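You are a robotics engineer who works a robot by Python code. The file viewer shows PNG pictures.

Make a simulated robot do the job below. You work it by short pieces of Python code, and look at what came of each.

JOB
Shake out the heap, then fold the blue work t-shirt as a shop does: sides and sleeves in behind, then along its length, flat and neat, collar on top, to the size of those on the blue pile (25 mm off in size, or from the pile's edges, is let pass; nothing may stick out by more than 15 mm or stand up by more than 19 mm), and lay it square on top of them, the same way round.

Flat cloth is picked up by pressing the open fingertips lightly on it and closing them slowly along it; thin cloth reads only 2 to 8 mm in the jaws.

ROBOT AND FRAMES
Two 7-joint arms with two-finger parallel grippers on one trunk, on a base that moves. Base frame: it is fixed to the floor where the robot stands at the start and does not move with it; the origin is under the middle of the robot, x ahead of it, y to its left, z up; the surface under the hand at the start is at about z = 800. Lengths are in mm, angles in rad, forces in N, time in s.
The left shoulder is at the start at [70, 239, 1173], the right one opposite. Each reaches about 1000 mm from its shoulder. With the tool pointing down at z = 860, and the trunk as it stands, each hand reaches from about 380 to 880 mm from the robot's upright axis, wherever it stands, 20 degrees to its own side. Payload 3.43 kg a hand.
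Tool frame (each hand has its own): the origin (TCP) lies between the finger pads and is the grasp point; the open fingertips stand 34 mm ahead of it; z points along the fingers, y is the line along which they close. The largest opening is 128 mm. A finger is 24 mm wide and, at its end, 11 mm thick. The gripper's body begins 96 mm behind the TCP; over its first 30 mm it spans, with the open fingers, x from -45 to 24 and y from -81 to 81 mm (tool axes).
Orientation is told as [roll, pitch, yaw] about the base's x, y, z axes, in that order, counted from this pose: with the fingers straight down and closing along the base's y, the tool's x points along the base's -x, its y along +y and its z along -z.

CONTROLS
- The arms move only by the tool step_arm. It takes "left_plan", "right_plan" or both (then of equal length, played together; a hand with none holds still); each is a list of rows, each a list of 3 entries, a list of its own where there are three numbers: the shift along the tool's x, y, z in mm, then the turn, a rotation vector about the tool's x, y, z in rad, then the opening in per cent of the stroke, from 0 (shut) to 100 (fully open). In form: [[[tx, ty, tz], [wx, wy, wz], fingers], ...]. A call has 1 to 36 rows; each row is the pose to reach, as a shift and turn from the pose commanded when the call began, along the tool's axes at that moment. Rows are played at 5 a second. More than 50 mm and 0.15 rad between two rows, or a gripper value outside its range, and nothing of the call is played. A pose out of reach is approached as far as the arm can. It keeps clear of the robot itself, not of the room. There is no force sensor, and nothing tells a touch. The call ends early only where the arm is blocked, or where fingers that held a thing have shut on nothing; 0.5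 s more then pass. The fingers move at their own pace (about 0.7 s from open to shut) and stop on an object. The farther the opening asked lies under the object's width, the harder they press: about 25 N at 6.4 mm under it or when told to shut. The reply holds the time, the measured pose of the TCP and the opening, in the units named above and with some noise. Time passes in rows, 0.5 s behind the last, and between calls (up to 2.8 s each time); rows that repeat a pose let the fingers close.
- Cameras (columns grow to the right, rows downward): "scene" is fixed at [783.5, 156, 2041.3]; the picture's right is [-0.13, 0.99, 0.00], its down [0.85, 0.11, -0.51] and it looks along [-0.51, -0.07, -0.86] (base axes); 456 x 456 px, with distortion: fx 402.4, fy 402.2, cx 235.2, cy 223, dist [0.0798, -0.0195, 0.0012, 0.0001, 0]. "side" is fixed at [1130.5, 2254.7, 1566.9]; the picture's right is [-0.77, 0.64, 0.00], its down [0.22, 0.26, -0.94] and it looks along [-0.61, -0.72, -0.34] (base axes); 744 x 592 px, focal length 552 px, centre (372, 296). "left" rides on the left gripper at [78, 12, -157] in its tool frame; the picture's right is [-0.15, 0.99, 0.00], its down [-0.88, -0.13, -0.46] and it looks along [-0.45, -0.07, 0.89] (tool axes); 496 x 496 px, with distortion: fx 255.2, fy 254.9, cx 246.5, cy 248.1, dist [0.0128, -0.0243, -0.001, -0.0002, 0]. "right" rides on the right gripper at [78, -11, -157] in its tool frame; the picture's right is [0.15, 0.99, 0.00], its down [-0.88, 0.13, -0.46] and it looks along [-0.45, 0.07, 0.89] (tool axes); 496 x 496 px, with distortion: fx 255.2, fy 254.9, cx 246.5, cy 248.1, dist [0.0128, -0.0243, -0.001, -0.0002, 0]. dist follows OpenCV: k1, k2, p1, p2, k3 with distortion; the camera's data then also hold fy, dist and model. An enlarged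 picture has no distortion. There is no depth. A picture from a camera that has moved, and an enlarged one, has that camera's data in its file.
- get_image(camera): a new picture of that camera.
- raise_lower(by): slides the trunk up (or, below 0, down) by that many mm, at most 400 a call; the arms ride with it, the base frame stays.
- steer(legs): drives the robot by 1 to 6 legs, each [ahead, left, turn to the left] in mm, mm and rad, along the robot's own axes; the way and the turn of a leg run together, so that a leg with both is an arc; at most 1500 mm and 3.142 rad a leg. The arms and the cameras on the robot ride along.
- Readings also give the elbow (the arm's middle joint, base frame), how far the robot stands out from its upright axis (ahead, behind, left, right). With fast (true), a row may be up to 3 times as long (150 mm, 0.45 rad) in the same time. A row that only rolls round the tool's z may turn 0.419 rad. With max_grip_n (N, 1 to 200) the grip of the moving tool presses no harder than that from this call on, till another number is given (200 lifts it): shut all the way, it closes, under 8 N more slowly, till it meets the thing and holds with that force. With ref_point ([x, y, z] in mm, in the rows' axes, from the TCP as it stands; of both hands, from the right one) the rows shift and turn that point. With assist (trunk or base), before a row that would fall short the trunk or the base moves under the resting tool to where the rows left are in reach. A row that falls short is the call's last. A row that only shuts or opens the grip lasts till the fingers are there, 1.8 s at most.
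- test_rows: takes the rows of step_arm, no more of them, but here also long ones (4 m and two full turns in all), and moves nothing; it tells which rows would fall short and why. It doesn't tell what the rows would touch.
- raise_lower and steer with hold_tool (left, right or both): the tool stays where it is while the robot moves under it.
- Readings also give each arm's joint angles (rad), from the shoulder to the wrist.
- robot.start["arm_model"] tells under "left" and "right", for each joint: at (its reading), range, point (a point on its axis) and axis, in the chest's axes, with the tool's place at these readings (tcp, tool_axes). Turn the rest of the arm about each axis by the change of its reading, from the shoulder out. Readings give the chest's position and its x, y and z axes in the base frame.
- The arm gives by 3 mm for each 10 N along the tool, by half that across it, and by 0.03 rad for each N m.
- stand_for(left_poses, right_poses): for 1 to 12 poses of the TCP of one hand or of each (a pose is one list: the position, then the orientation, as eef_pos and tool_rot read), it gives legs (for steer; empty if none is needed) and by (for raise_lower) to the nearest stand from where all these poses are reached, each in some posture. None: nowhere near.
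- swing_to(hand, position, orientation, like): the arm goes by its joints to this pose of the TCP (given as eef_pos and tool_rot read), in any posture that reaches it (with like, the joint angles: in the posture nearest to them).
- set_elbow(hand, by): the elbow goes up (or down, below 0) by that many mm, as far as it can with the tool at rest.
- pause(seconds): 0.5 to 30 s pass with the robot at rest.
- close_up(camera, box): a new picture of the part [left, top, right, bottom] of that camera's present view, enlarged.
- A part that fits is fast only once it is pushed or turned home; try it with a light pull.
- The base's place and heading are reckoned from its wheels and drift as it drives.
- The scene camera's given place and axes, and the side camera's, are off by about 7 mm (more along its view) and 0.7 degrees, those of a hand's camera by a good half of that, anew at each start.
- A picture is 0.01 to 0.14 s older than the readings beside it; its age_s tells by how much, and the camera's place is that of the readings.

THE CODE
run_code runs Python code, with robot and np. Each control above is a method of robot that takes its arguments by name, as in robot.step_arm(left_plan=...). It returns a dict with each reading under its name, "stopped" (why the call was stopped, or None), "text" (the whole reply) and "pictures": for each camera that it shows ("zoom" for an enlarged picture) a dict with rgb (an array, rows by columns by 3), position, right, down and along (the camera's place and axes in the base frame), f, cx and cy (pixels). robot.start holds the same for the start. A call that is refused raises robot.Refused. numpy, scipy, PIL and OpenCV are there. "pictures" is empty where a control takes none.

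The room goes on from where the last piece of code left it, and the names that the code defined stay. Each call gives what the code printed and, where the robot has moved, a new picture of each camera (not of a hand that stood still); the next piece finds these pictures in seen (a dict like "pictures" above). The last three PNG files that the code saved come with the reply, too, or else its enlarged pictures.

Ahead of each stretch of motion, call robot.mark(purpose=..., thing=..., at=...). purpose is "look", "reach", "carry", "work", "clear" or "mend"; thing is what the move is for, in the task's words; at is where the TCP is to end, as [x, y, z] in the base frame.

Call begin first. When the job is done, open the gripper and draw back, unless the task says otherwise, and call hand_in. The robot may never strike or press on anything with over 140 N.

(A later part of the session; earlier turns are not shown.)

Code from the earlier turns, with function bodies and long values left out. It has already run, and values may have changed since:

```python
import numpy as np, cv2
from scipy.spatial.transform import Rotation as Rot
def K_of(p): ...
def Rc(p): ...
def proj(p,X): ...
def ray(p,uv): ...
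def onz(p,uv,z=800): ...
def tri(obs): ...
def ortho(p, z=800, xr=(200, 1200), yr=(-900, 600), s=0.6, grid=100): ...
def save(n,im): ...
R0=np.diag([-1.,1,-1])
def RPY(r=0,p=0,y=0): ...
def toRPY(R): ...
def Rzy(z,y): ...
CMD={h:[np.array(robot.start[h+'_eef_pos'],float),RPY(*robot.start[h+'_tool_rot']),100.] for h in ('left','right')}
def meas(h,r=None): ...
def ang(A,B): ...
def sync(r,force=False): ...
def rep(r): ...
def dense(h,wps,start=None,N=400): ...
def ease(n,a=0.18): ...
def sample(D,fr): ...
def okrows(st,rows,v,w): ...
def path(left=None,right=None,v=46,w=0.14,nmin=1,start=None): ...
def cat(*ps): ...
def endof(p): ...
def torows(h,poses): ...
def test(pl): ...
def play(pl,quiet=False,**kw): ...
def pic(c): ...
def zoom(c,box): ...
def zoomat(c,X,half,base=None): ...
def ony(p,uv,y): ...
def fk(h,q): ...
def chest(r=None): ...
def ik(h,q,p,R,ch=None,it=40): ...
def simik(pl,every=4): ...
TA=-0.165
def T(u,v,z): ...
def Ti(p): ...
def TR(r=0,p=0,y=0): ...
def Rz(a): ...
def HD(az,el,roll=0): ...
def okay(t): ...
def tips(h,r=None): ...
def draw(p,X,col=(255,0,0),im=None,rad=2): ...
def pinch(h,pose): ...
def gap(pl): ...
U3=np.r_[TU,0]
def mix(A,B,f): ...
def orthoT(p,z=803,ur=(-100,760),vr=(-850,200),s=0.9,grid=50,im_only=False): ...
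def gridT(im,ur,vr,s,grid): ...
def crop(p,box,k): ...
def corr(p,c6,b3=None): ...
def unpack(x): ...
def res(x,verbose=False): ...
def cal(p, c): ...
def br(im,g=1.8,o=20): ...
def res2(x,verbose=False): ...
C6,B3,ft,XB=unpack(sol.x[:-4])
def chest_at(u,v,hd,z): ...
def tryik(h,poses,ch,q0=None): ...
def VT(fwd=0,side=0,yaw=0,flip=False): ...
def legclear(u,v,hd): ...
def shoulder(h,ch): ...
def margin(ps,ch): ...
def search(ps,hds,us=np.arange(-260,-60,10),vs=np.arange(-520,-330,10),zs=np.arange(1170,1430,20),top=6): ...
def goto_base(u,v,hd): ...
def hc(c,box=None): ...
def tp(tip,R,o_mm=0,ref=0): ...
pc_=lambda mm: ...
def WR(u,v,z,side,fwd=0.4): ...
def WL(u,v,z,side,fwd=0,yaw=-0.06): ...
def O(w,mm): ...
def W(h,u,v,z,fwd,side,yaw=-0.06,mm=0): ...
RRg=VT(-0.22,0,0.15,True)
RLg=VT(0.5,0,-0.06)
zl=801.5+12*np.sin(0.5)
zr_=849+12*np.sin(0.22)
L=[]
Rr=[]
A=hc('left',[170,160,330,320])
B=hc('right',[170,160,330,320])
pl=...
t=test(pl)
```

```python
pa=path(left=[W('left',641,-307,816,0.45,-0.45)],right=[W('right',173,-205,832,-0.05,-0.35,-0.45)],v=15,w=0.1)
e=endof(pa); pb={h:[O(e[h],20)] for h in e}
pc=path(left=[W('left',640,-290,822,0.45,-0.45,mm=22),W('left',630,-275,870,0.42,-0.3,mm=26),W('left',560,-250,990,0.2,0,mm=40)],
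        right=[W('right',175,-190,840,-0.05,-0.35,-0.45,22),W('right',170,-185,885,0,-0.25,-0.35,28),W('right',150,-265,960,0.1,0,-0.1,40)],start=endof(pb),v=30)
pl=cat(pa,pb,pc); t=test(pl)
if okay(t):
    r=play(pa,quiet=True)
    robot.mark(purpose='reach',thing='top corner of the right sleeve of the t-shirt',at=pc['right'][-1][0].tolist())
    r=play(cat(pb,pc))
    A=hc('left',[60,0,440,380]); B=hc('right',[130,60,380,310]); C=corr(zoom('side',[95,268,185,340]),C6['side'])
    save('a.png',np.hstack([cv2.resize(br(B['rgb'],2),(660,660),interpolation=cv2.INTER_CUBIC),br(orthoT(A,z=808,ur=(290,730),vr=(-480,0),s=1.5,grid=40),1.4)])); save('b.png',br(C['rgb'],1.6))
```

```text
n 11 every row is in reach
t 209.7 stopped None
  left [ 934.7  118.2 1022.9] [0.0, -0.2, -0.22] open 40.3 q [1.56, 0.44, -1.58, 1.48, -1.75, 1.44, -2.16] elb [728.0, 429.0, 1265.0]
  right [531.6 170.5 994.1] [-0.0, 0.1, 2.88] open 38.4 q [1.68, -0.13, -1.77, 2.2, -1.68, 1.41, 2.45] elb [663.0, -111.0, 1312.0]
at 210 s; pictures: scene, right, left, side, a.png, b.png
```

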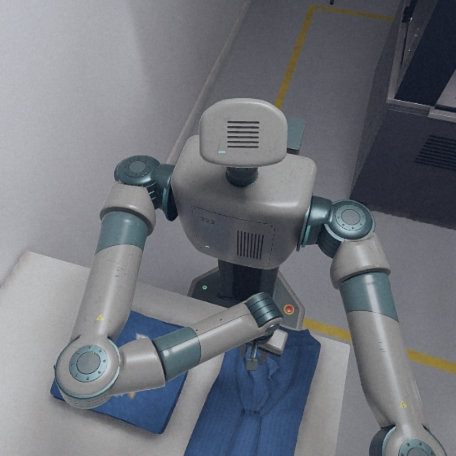

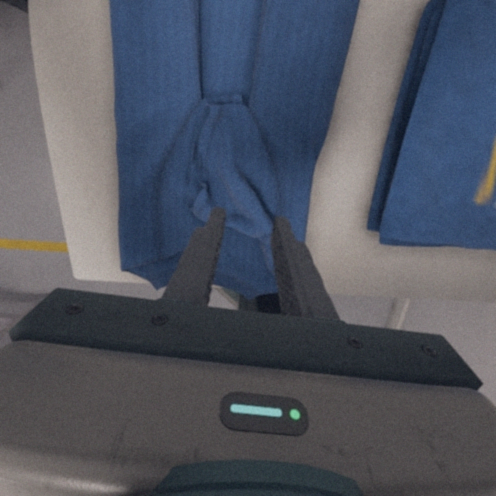

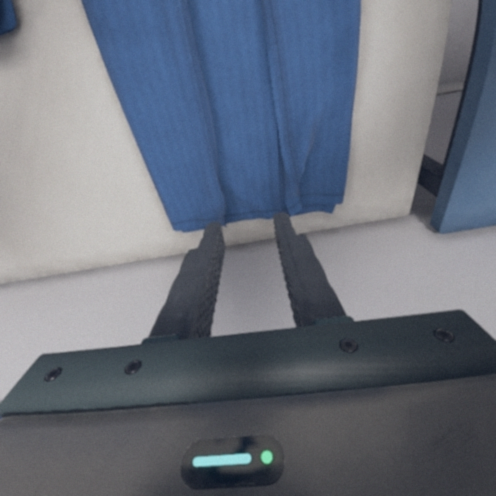

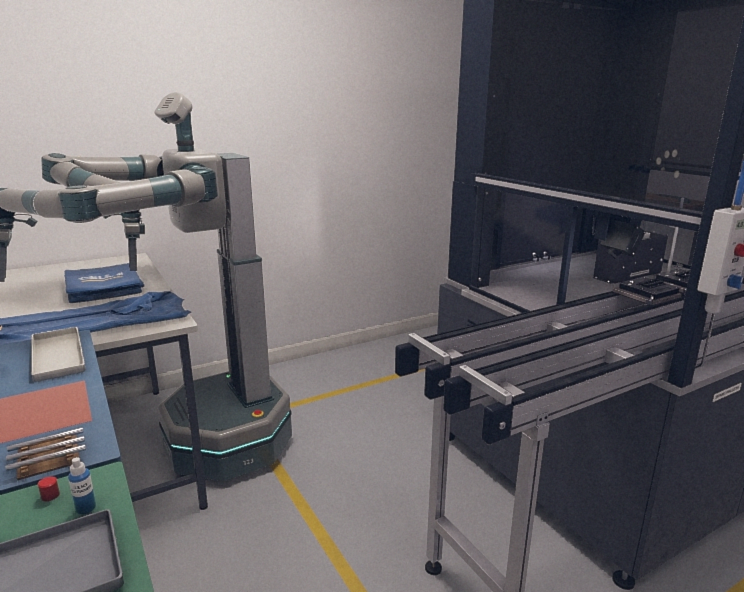

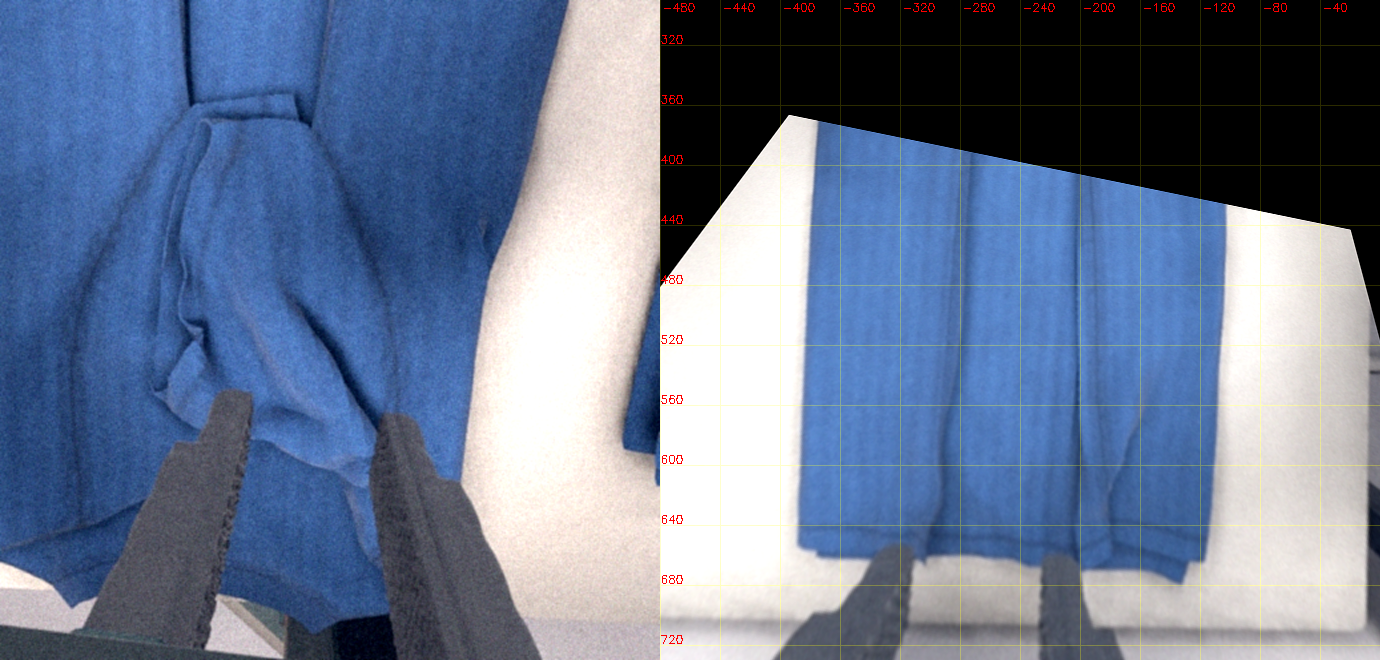

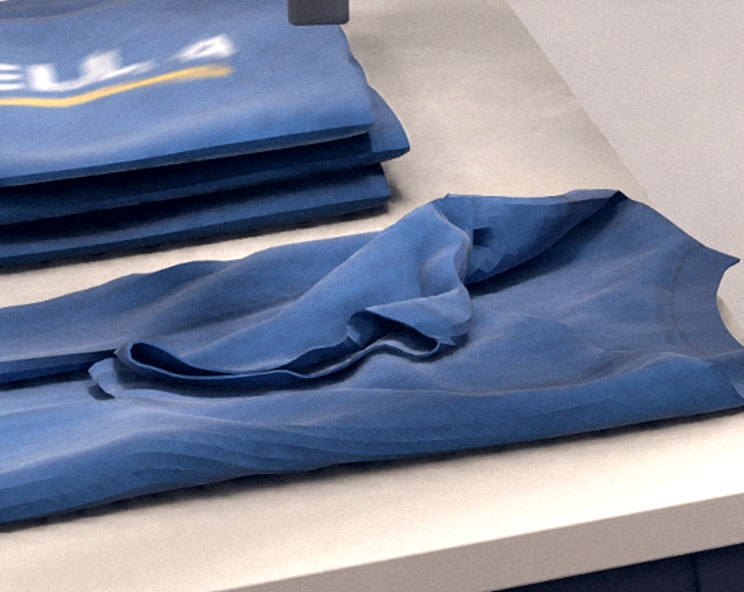

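```python
k=496/660
for nm,a,c in [('corner',(153,392),(456,347)),('bump',(372,460),(447,195)),('cuff low',(207,121),(127,345)),('cuff kink',(203,333),(365,310))]:
    X,e=tri([(B,np.array(a)*k),(C,c)]); print(nm,Ti(X),e)
save('a.png',br(orthoT(B,z=815,ur=(-40,340),vr=(-420,-40),s=2.2,grid=20),1.9))
```

```text
corner [ 124.1 -183.3  809.2] [array([-0.2,  3.5]), array([-5.6,  1.9])]
bump [ 103.4 -298.6  843.1] [array([-0.4,  4.5]), array([-6.3,  2.6])]
cuff low [ 252.7 -214.1  827. ] [array([ 0.1, -0.4]), array([ 0.3, -0.2])]
cuff kink [ 157.5 -211.7  824.3] [array([-0.4,  5.5]), array([-8.2,  2.2])]
at 210 s; pictures: a.png
```

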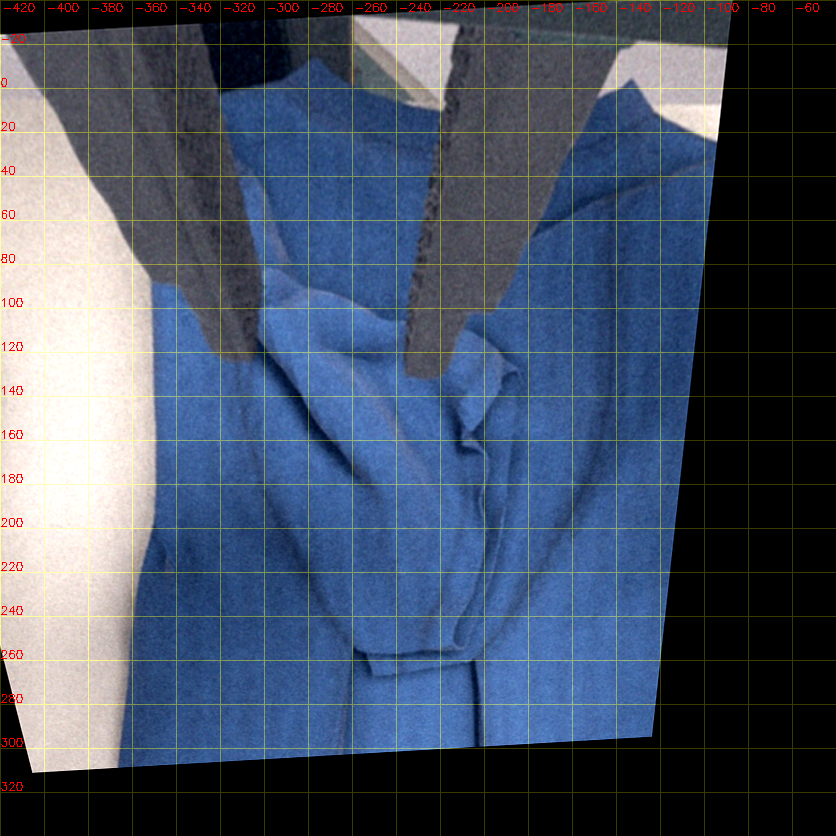

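```python
RRg=VT(0,0,-0.1,True)
G=tp(T(134,-211,812.5),RRg,33,-1)
pa=path(right=[(G+[0,0,35],RRg,pc_(33)),(G,RRg,pc_(33))],v=38)
Rr=[(tp(T(134,-211,812.5),RRg,o_,-1),RRg,pc_(o_)) for o_ in (26,19,13)]; Rr.append((Rr[-1][0],RRg,0))
pb={'right':Rr}
pc=path(right=[W('right',134,-195,826,0,-0.1,-0.15),W('right',133,-172,828,0,-0.25,-0.25)],start=endof(pb),v=14,w=0.1)
t=test(cat(pa,pb,pc))
if okay(t):
    robot.mark(purpose='reach',thing='top corner of the right sleeve of the t-shirt',at=G.tolist())
    r=play(cat(pa,pb)); print(meas('right')[0]-CMD['right'][0])
    if r['right_opening']>1.8:
        robot.mark(purpose='work',thing='draw the right sleeve of the t-shirt flat',at=pc['right'][-1][0].tolist())
        r=play(pc)
    B=hc('right',[130,100,400,370]); C=corr(zoom('side',[95,268,185,340]),C6['side']); Cz=zoom('scene',[200,296,330,426])
    save('a.png',np.hstack([br(B['rgb'],2)[:456],br(Cz['rgb'])])); save('b.png',br(C['rgb'],1.6))
```

```text
n 14 every row is in reach
t 212.6 stopped None
  left [ 935.1  118.6 1022.7] [-0.0, -0.2, -0.22] open 40.3 q [1.55, 0.44, -1.58, 1.47, -1.75, 1.43, -2.16] elb [729.0, 428.0, 1266.0]
  right [529.9 231.2 846.5] [0.0, -0.0, 2.88] open 2.5 q [1.42, -0.25, -2.0, 1.9, -1.85, 1.26, 2.34] elb [652.0, -61.0, 1197.0]
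[ 0.7 -0.9  0. ]
t 214.0 stopped None
  left [ 935.   118.4 1022.8] [0.0, -0.2, -0.22] open 40.3 q [1.55, 0.43, -1.58, 1.47, -1.75, 1.43, -2.16] elb [729.0, 428.0, 1266.0]
  right [536.8 271.2 860.7] [0.26, 0.0, 2.73] open 2.5 q [1.36, -0.41, -1.92, 1.58, -1.61, 1.5, 2.29] elb [631.0, 8.0, 1183.0]
at 214 s; pictures: scene, right, side, a.png, b.png
```

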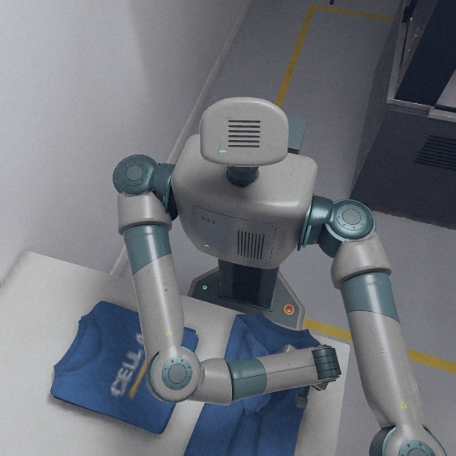

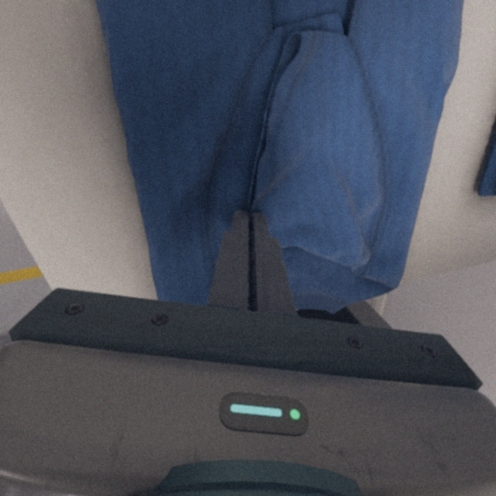

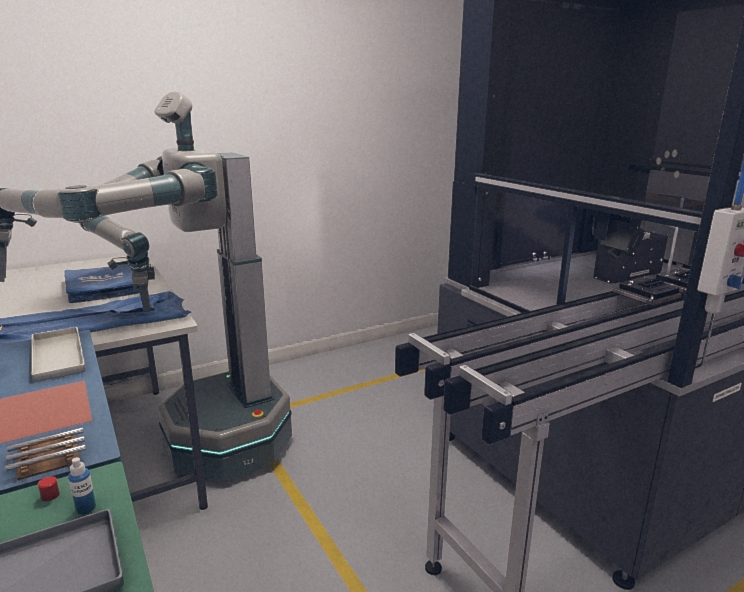

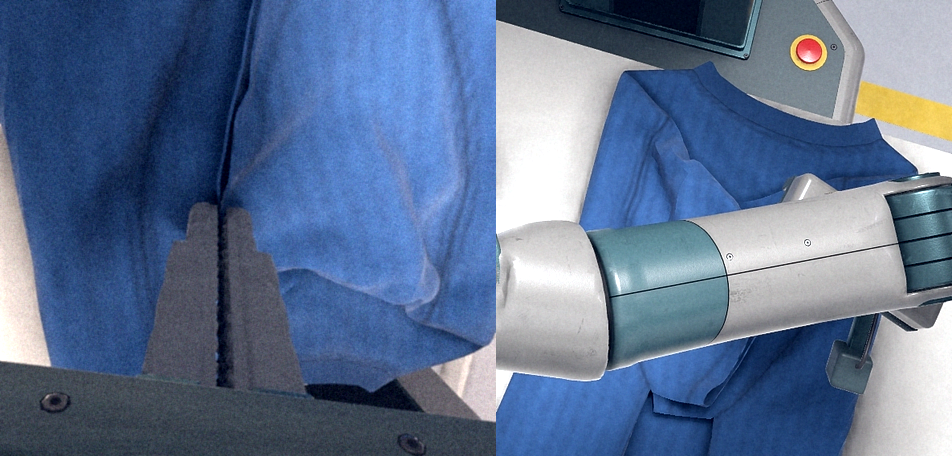

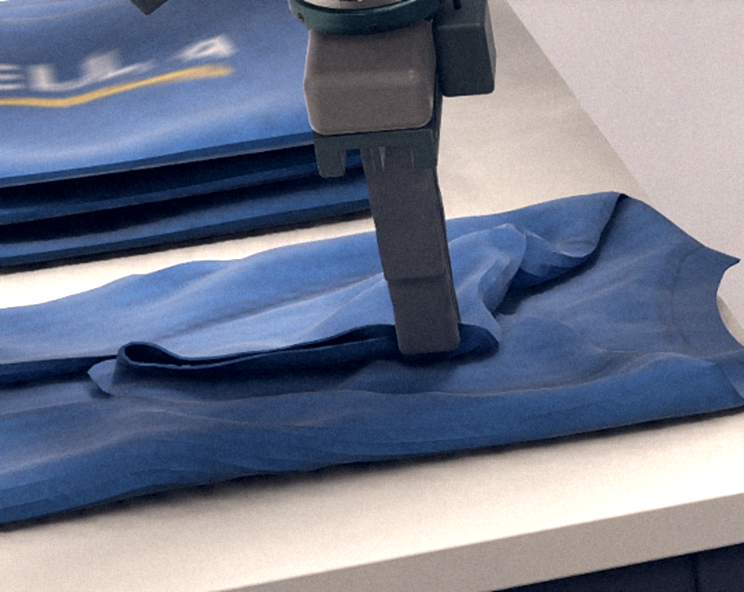

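```python
pc=path(right=[W('right',144,-154,822,0,-0.3,-0.35)],v=10,w=0.1)
t=test(pc)
if okay(t):
    r=play(pc)
    B=hc('right',[170,120,420,370]); C=corr(zoom('side',[95,268,185,340]),C6['side']); Cz=zoom('scene',[200,296,330,426])
    save('a.png',np.hstack([br(B['rgb'],2)[:456],br(Cz['rgb'])])); save('b.png',br(C['rgb'],1.6))
```

```text
n 3 right hand would fall short: row 3 (row 3: the arm would meet the robot's body; short by 10.0 mm and 0.052 rad; no clear posture reaches the last pose from here; it does with the base 71.0 mm ahead and 71.0 to the left; it does with the tool turned by [0.227, -0.122, 0.0] rad about the base axes; with assist the robot looks for a place from which the rows are in reach)
at 214 s; pictures: scene, side
```

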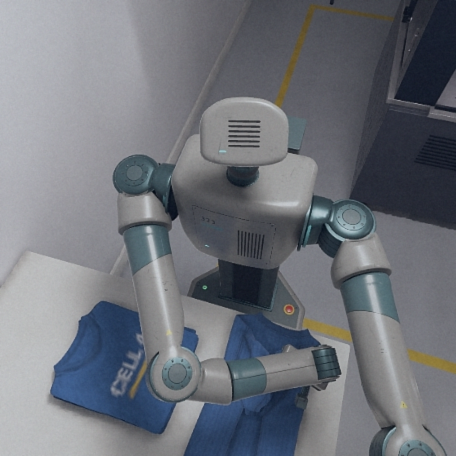

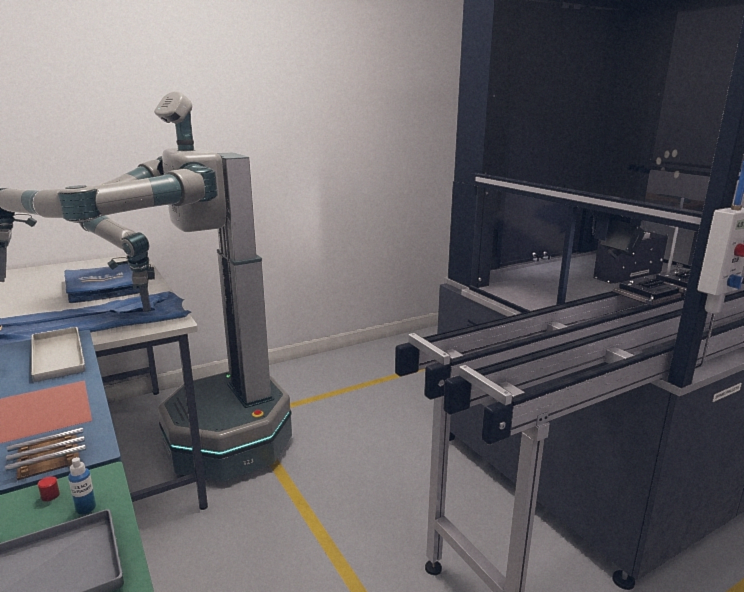

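```python
pc=path(right=[W('right',144,-154,822,0,-0.1,-0.3)],v=12,w=0.1)
t=test(pc)
if okay(t):
    r=play(pc)
    B=hc('right',[170,120,420,370]); C=corr(zoom('side',[95,268,185,340]),C6['side']); Cz=zoom('scene',[200,296,330,426])
    save('a.png',np.hstack([br(B['rgb'],2)[:456],br(Cz['rgb'])])); save('b.png',br(C['rgb'],1.6))
```

```text
n 2 every row is in reach
t 215.2 stopped None
  left [ 935.1  118.6 1022.8] [-0.0, -0.2, -0.22] open 40.3 q [1.55, 0.44, -1.58, 1.47, -1.75, 1.44, -2.16] elb [729.0, 428.0, 1266.0]
  right [548.8 282.4 855.9] [0.1, -0.0, 2.68] open 2.5 q [1.31, -0.34, -1.87, 1.66, -1.77, 1.46, 2.36] elb [634.0, -19.0, 1161.0]
at 215 s; pictures: scene, right, side, a.png, b.png
```

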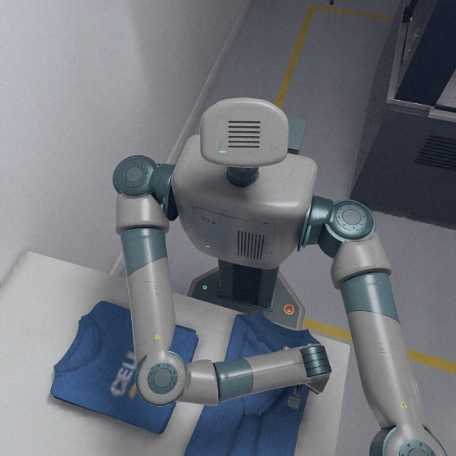

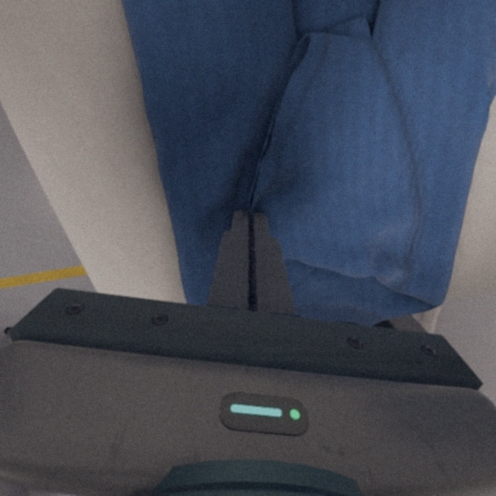

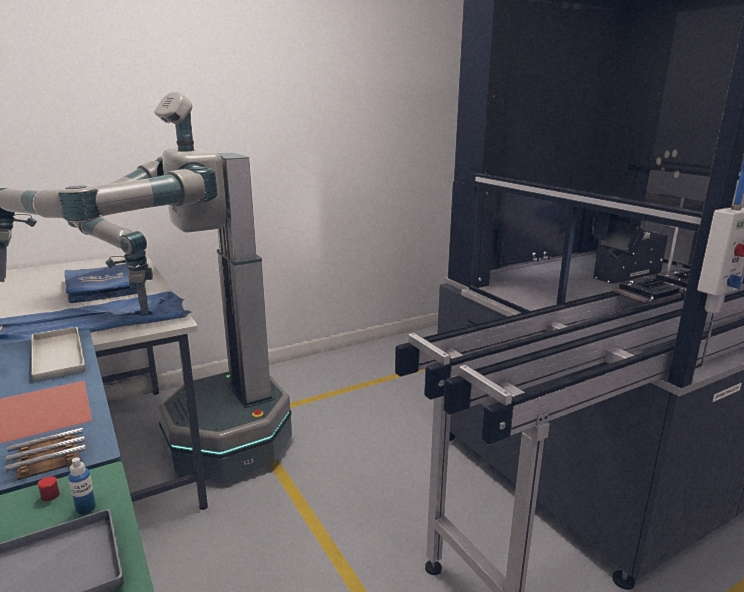

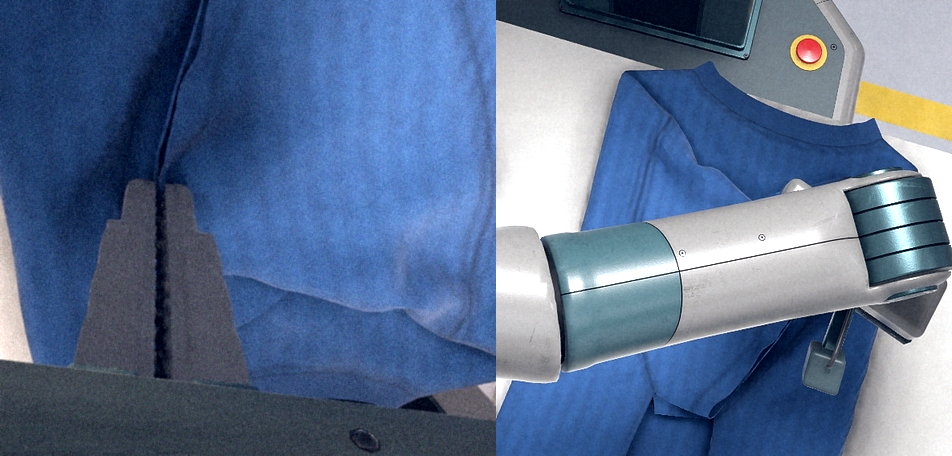

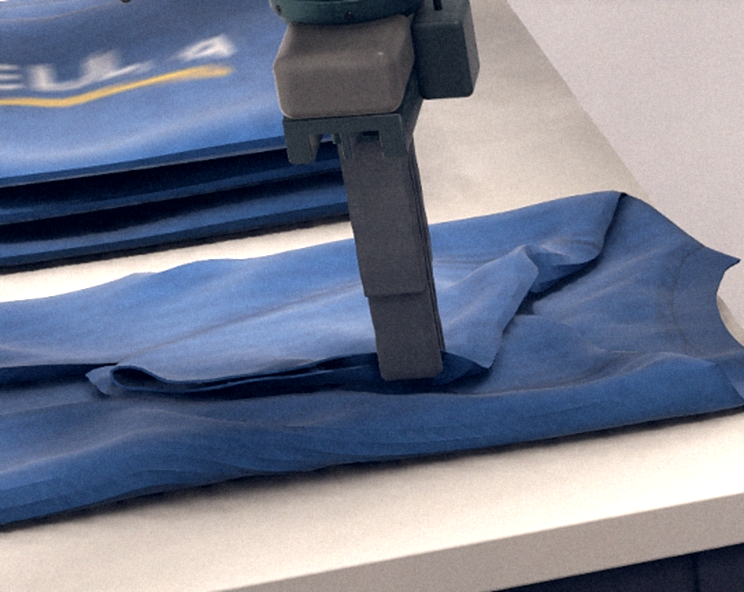

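```python
pa=path(right=[W('right',144,-154,818,0,-0.1,-0.3)],v=12)
e=endof(pa); pb={'right':[O(e['right'],18)]}
pc=path(right=[W('right',146,-143,824,0,-0.1,-0.3,18),W('right',143,-146,865,0,-0.05,-0.25,18),W('right',110,-325,900,-0.2,0.15,-0.06,0)],start=endof(pb),v=36)
pd=path(left=[W('left',330,-110,1000,-0.1,-0.25,-0.06,20),W('left',125,-113,900,-0.35,-0.3,-0.06,0)],v=45)
pl=cat(pa,pb,pc); n=len(pl['right']); m=len(pd['left']); print(n,m)
N_=max(n,m+4); pl={'right':pl['right']+[pl['right'][-1]]*(N_-n),'left':[tuple(CMD['left'])]*(N_-m)+pd['left']}
print(np.array([np.linalg.norm((a[0]-130*a[1][:,2])-(b[0]-130*b[1][:,2])) for a,b in zip(pl['left'],pl['right'])]))
t=test(pl)
if okay(t):
    robot.mark(purpose='reach',thing='shoulders of the folded strip of the t-shirt',at=pl['right'][-1][0].tolist())
    r=play(pl)
    A=hc('left'); B=hc('right'); C=corr(zoom('side',[60,268,200,380]),C6['side'])
    save('a.png',np.hstack([br(orthoT(B,z=810,ur=(-40,340),vr=(-420,-40),s=1.8,grid=20),1.9),br(orthoT(A,z=810,ur=(-40,340),vr=(-420,-40),s=1.8,grid=20),1.4)])); save('b.png',br(C['rgb'],1.6))
```

```text
13 14
[429.1 429.1 428.  420.1 401.1 372.1 343.2 322.3 311.6 312.2 323.3 339.4 343.  327.6 312.2 298.  288.  283.5]
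n 18 every row is in reach
t 224.9 stopped None
  left [548.9 329.8 930.2] [-0.32, 0.33, -0.33] open 0.0 q [1.25, 1.18, -1.64, 2.38, -1.48, 1.31, -2.14] elb [545.0, 693.0, 1210.0]
  right [491.3 110.8 933.1] [-0.15, -0.2, 2.95] open 0.0 q [1.36, 0.21, -1.76, 2.34, -1.8, 1.31, 2.2] elb [637.0, -253.0, 1180.0]
at 225 s; pictures: scene, right, left, side, a.png, b.png
```

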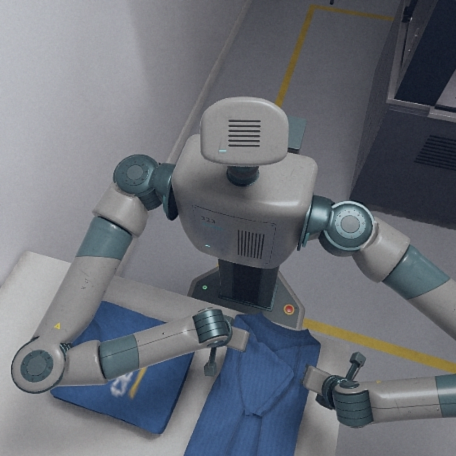

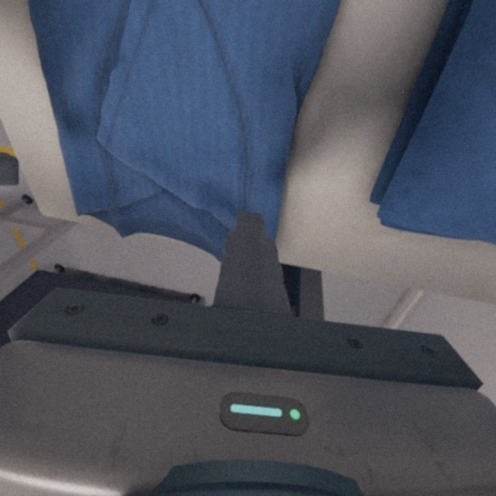

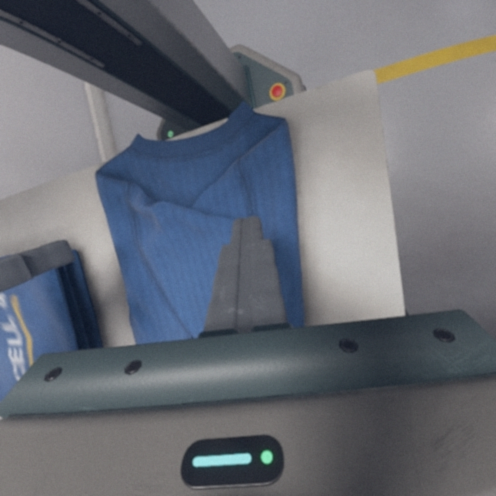

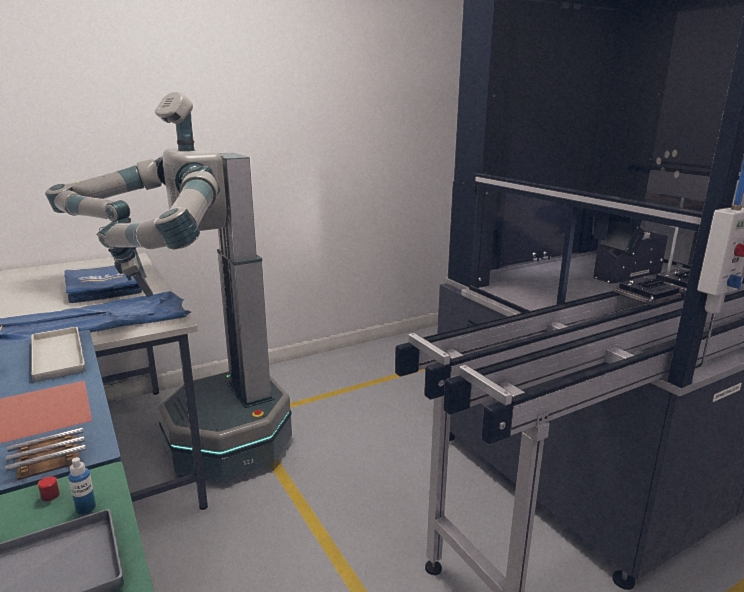

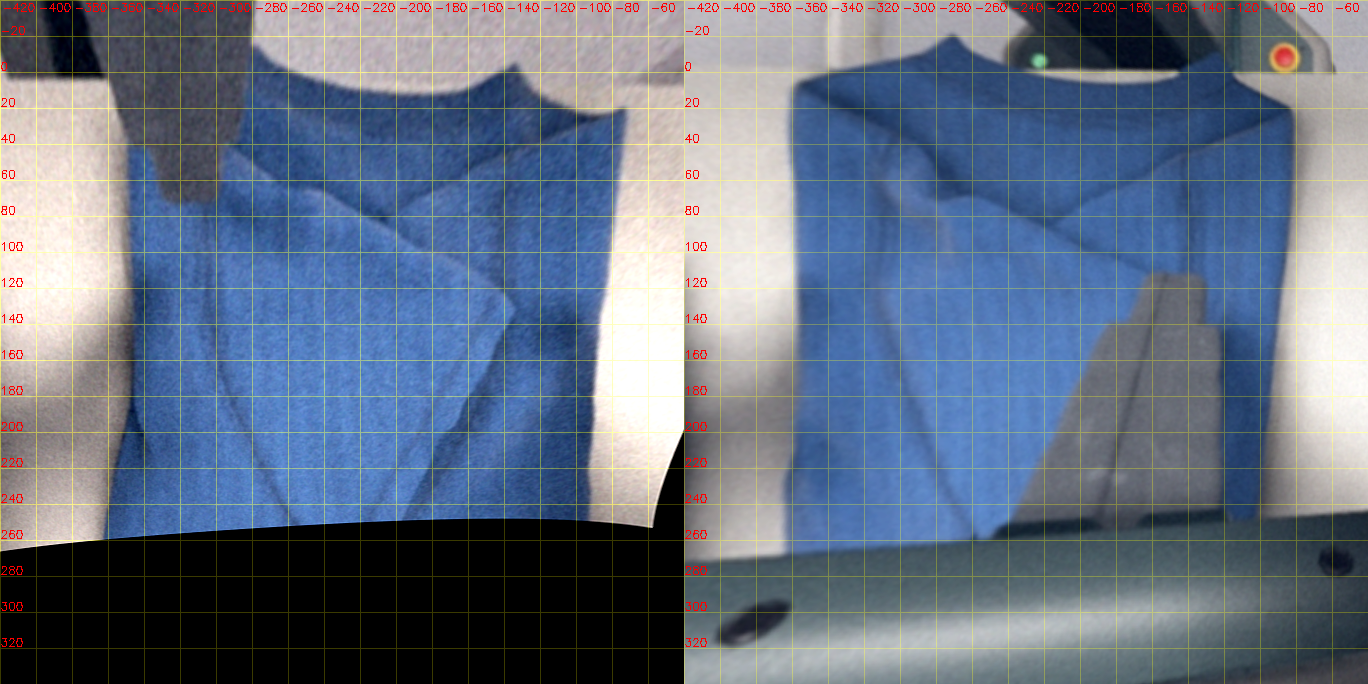

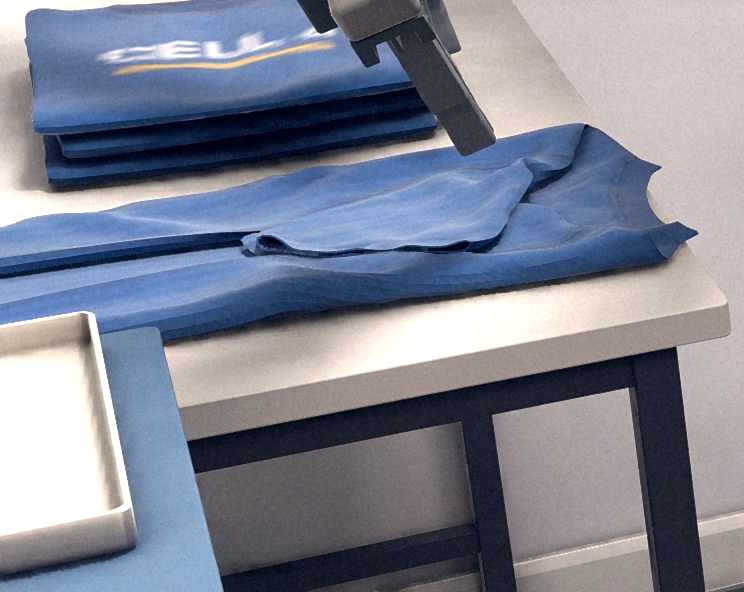

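```python
zL=805.6+12*np.sin(0.6); zR=805.6+12*np.sin(0.25)
pa=path(left=[W('left',112,-114,840,-0.6,-0.03),W('left',108,-114,zL,-0.6,0)],right=[W('right',98,-326,840,-0.25,0),W('right',96,-326,zR,-0.25,0)],v=28,w=0.12)
pb=path(left=[W('left',46,-110.5,zL,-0.6,0)],right=[W('right',34,-322.5,zR,-0.25,0)],start=endof(pa),v=13)
t=test(cat(pa,pb))
if okay(t):
    robot.mark(purpose='work',thing='slide the folded strip of the t-shirt toward the near edge',at=pb['left'][-1][0].tolist())
    r=play(pa); d={h:meas(h)[0]-CMD[h][0] for h in CMD}; print(d)
    if max(d[h][2] for h in d)<5:
        r=play(pb)
        C=corr(zoom('side',[0,260,210,390]),C6['side']); save('b.png',br(C['rgb'],1.6))
```

```text
n 11 every row is in reach
t 226.9 stopped None
  left [537.4 320.2 840.1] [-0.0, 0.6, -0.22] open 0.0 q [1.14, 0.88, -1.77, 2.14, -1.53, 1.49, -1.96] elb [619.0, 607.0, 1145.0]
  right [479.9 115.8 841.9] [0.0, -0.25, 2.92] open 0.0 q [1.24, 0.13, -1.9, 2.15, -1.84, 1.32, 2.14] elb [629.0, -218.0, 1125.0]
{'left': array([ 0.9, -1.3, -0.3]), 'right': array([ 0.6, -1. ,  0.4])}
t 229.1 stopped None
  left [476.9 334.2 840.2] [-0.0, 0.6, -0.22] open 0.0 q [1.1, 0.94, -1.82, 2.3, -1.62, 1.45, -1.84] elb [599.0, 627.0, 1140.0]
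  right [419.2 129.3 841.2] [0.0, -0.25, 2.92] open 0.0 q [1.18, 0.05, -1.94, 2.25, -1.93, 1.36, 2.33] elb [625.0, -185.0, 1100.0]
at 229 s; pictures: scene, right, left, side, b.png
```

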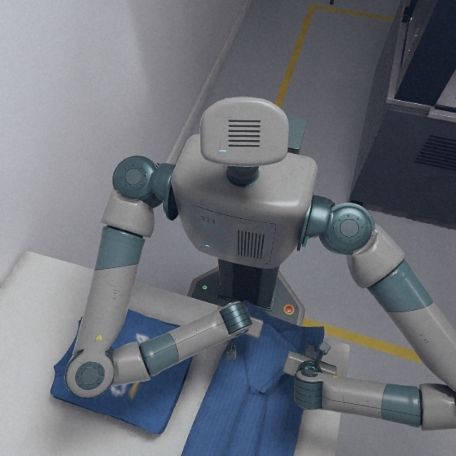

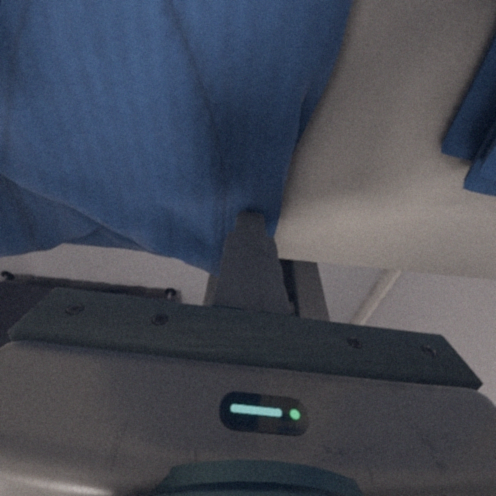

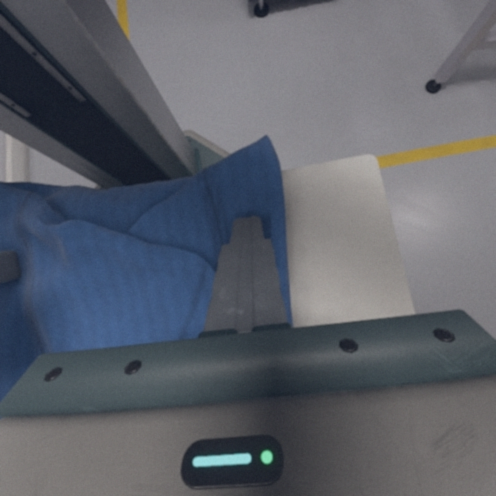

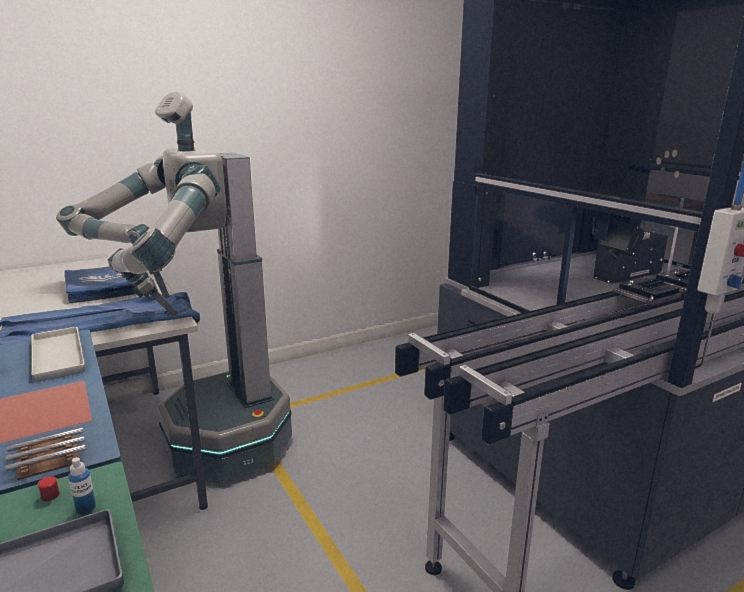

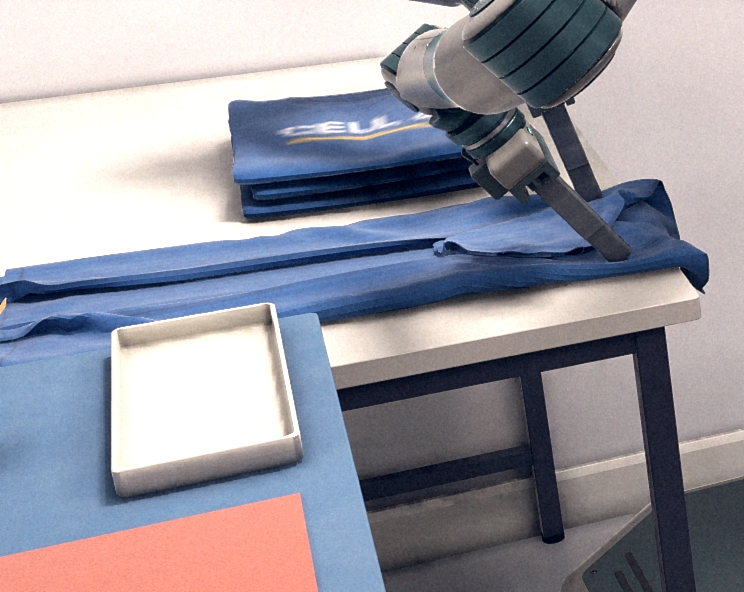

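```python
def HT(h,pitch=0,lean=0.3,yaw=-0.06):
    "jaws close along u, camera inward; lean: pointing inward; pitch>0: pointing ahead"
    sg=1 if h=='left' else -1
    return Rz(TA+yaw)@Rot.from_rotvec([0,-pitch,0]).as_matrix()@Rot.from_rotvec([-sg*lean,0,0]).as_matrix()@Rz(sg*np.pi/2)@R0
def WH(h,u,v,z,pitch=0,lean=0.3,mm=0,yaw=-0.06): R_=HT(h,pitch,lean,yaw); return (tp(T(u,v,z),R_),R_,pc_(mm))
pl=path(left=[W('left',55,-108,860,-0.55,-0.05),W('left',300,-110,940,-0.2,-0.25,0.7,20),WH('left',585,-140,880,0.1,0.33,34)],
        right=[W('right',42,-324,860,-0.25,0.05),W('right',300,-355,940,-0.1,0.25,0.75,20),WH('right',575,-352,880,0.1,0.38,34)],v=45)
t=test(pl); simik(pl,6)
if okay(t):
    robot.mark(purpose='reach',thing='hem of the folded strip of the t-shirt',at=pl['right'][-1][0].tolist())
    r=play(pl)
    A=hc('left'); B=hc('right')
    save('a.png',np.hstack([br(orthoT(B,z=806,ur=(440,720),vr=(-440,-60),s=1.9,grid=20),1.9),br(orthoT(A,z=806,ur=(440,720),vr=(-440,-60),s=1.9,grid=20),1.4)]))
```

```text
n 19 every row is in reach
left 0 err0 [1.13, 0.96, -1.81, 2.33, -1.6, 1.46, -1.84] elb [ 598.  635. 1149.] wr [ 605.  310. 1054.]
left 6 err0 [1.33, 1.17, -1.6, 2.33, -1.48, 1.34, -1.66] elb [ 556.  689. 1224.] wr [ 665.  372. 1178.]
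left 12 err0 [1.37, 1.0, -1.53, 1.89, -1.52, 1.21, -1.33] elb [ 612.  641. 1222.] wr [ 806.  366. 1189.]
left 18 err0 [1.34, 0.59, -1.51, 1.12, -1.44, 1.2, -1.2] elb [ 700.  497. 1189.] wr [ 979.  313. 1134.]
right 0 err0 [1.21, 0.06, -1.91, 2.27, -1.91, 1.36, 2.33] elb [ 629. -187. 1111.] wr [ 476.  113. 1087.]
right 6 err0 [1.47, 0.29, -1.72, 2.14, -1.54, 1.31, 1.38] elb [ 633. -286. 1227.] wr [ 619.   49. 1188.]
right 12 err0 [1.48, 0.35, -1.65, 1.65, -1.54, 1.31, 0.23] elb [ 625. -309. 1234.] wr [ 790.  -17. 1196.]
right 18 err0 [1.35, 0.28, -1.58, 1.17, -1.59, 1.06, -0.66] elb [ 628. -281. 1183.] wr [ 893.  -78. 1129.]
t 234.8 stopped None
  left [983.9 233.  912. ] [-0.1, 0.33, 1.31] open 35.0 q [1.34, 0.61, -1.51, 1.15, -1.45, 1.2, -1.19] elb [698.0, 501.0, 1190.0]
  right [934.1   2.6 911.2] [0.11, 0.38, -1.75] open 33.8 q [1.35, 0.29, -1.56, 1.21, -1.62, 1.07, -0.64] elb [626.0, -287.0, 1181.0]
at 235 s; pictures: scene, right, left, side, a.png
```

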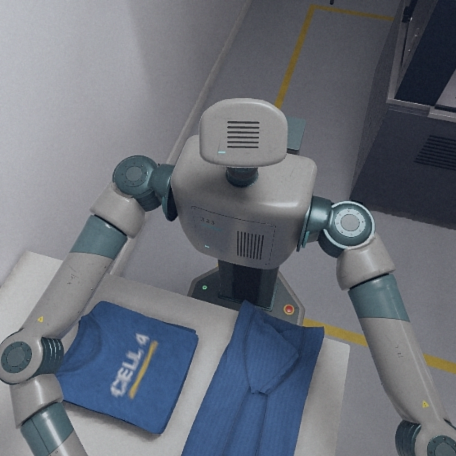

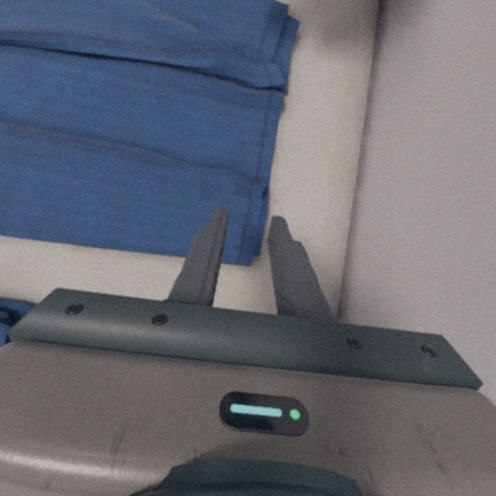

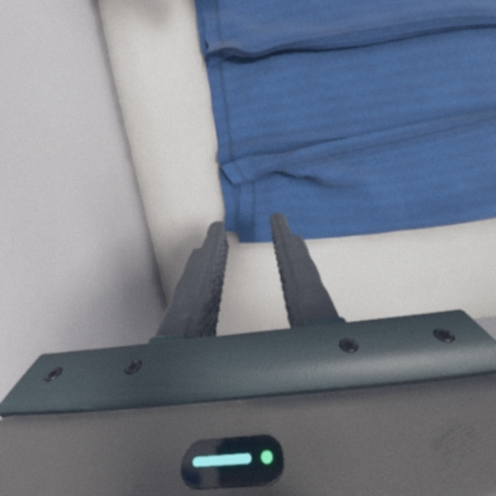

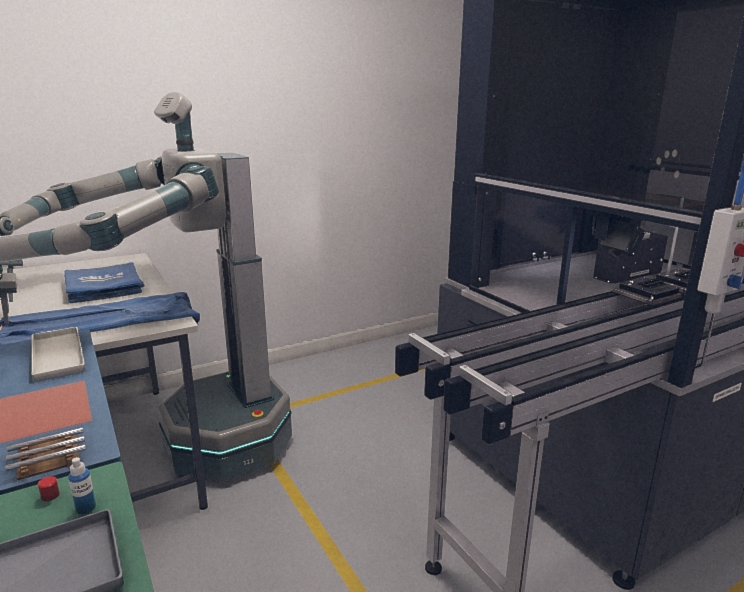

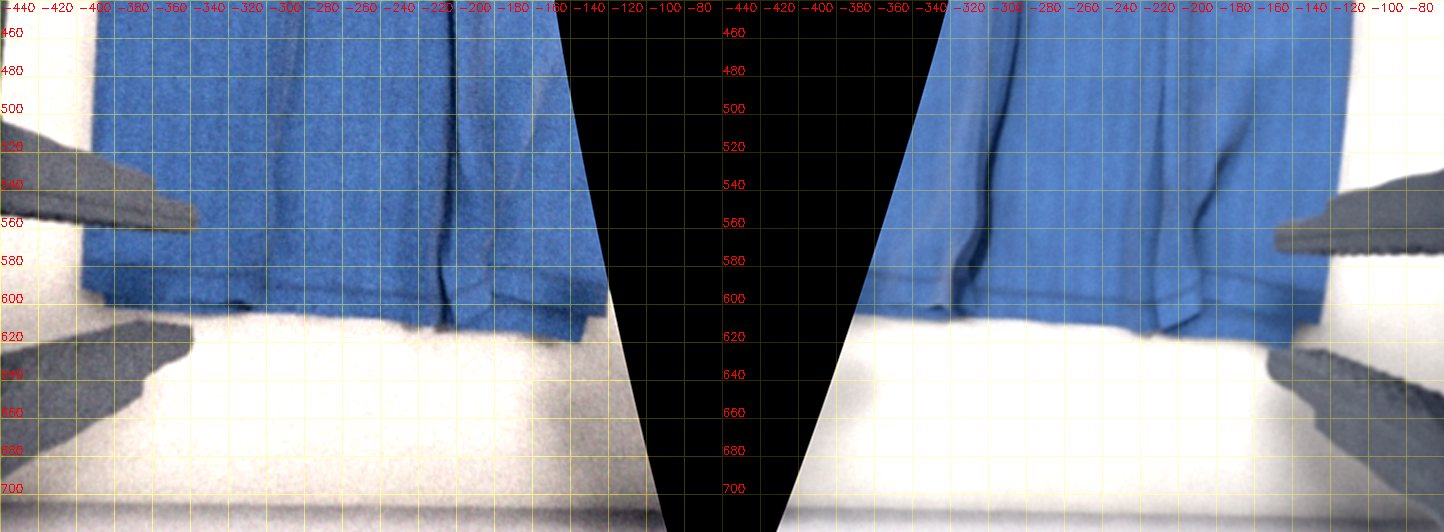

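```python
Cz=corr(zoom('scene',[215,280,345,410]),C6['scene']); C=corr(zoom('side',[140,275,223,341]),C6['side'])
save('b.png',np.hstack([cv2.copyMakeBorder(br(Cz['rgb']),0,136,0,0,cv2.BORDER_CONSTANT),br(C['rgb'],1.6)]))
def tpu(tip,R,o_mm,ref):
    y=R[:,1]*np.sign(R[:,1]@U3); return np.array(tip)-34*R[:,2]-ref*y*o_mm/2
RLg=HT('left',-0.04,0.33); RRg=HT('right',-0.04,0.38)
zl=803.6+12*np.sin(0.33); zr_=803.6+12*np.sin(0.38)
tl=T(590,-158,zl); tr=T(577,-354,zr_)
GL=tpu(tl,RLg,36,-1); GR=tpu(tr,RRg,33,-1)
pa=path(left=[(GL+[0,0,25],RLg,pc_(36)),(GL,RLg,pc_(36))],right=[(GR+[0,0,25],RRg,pc_(33)),(GR,RRg,pc_(33))],v=26,w=0.12)
t=test(pa)
if okay(t):
    robot.mark(purpose='reach',thing='hem of the folded strip of the t-shirt',at=GR.tolist())
    r=play(pa); d={h:meas(h)[0]-CMD[h][0] for h in CMD}; print(d)
    A=hc('left',[170,160,330,320]); B=hc('right',[170,160,330,320])
    save('a.png',np.hstack([br(A['rgb'],1.4),br(B['rgb'])]))
```

```text
n 4 every row is in reach
t 236.3 stopped None
  left [1007.9  208.9  839.3] [0.04, 0.33, 1.36] open 35.0 q [1.27, 0.32, -1.49, 0.58, -1.37, 1.31, -1.46] elb [718.0, 384.0, 1153.0]
  right [956.1  -5.2 839.7] [-0.04, 0.38, -1.81] open 33.5 q [1.25, 0.13, -1.51, 0.75, -1.47, 1.15, -0.96] elb [635.0, -218.0, 1141.0]
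{'left': array([ 0.6, -0.8,  0.4]), 'right': array([ 0.6, -1. ,  0.8])}
at 236 s; pictures: scene, right, left, side, b.png, a.png
```

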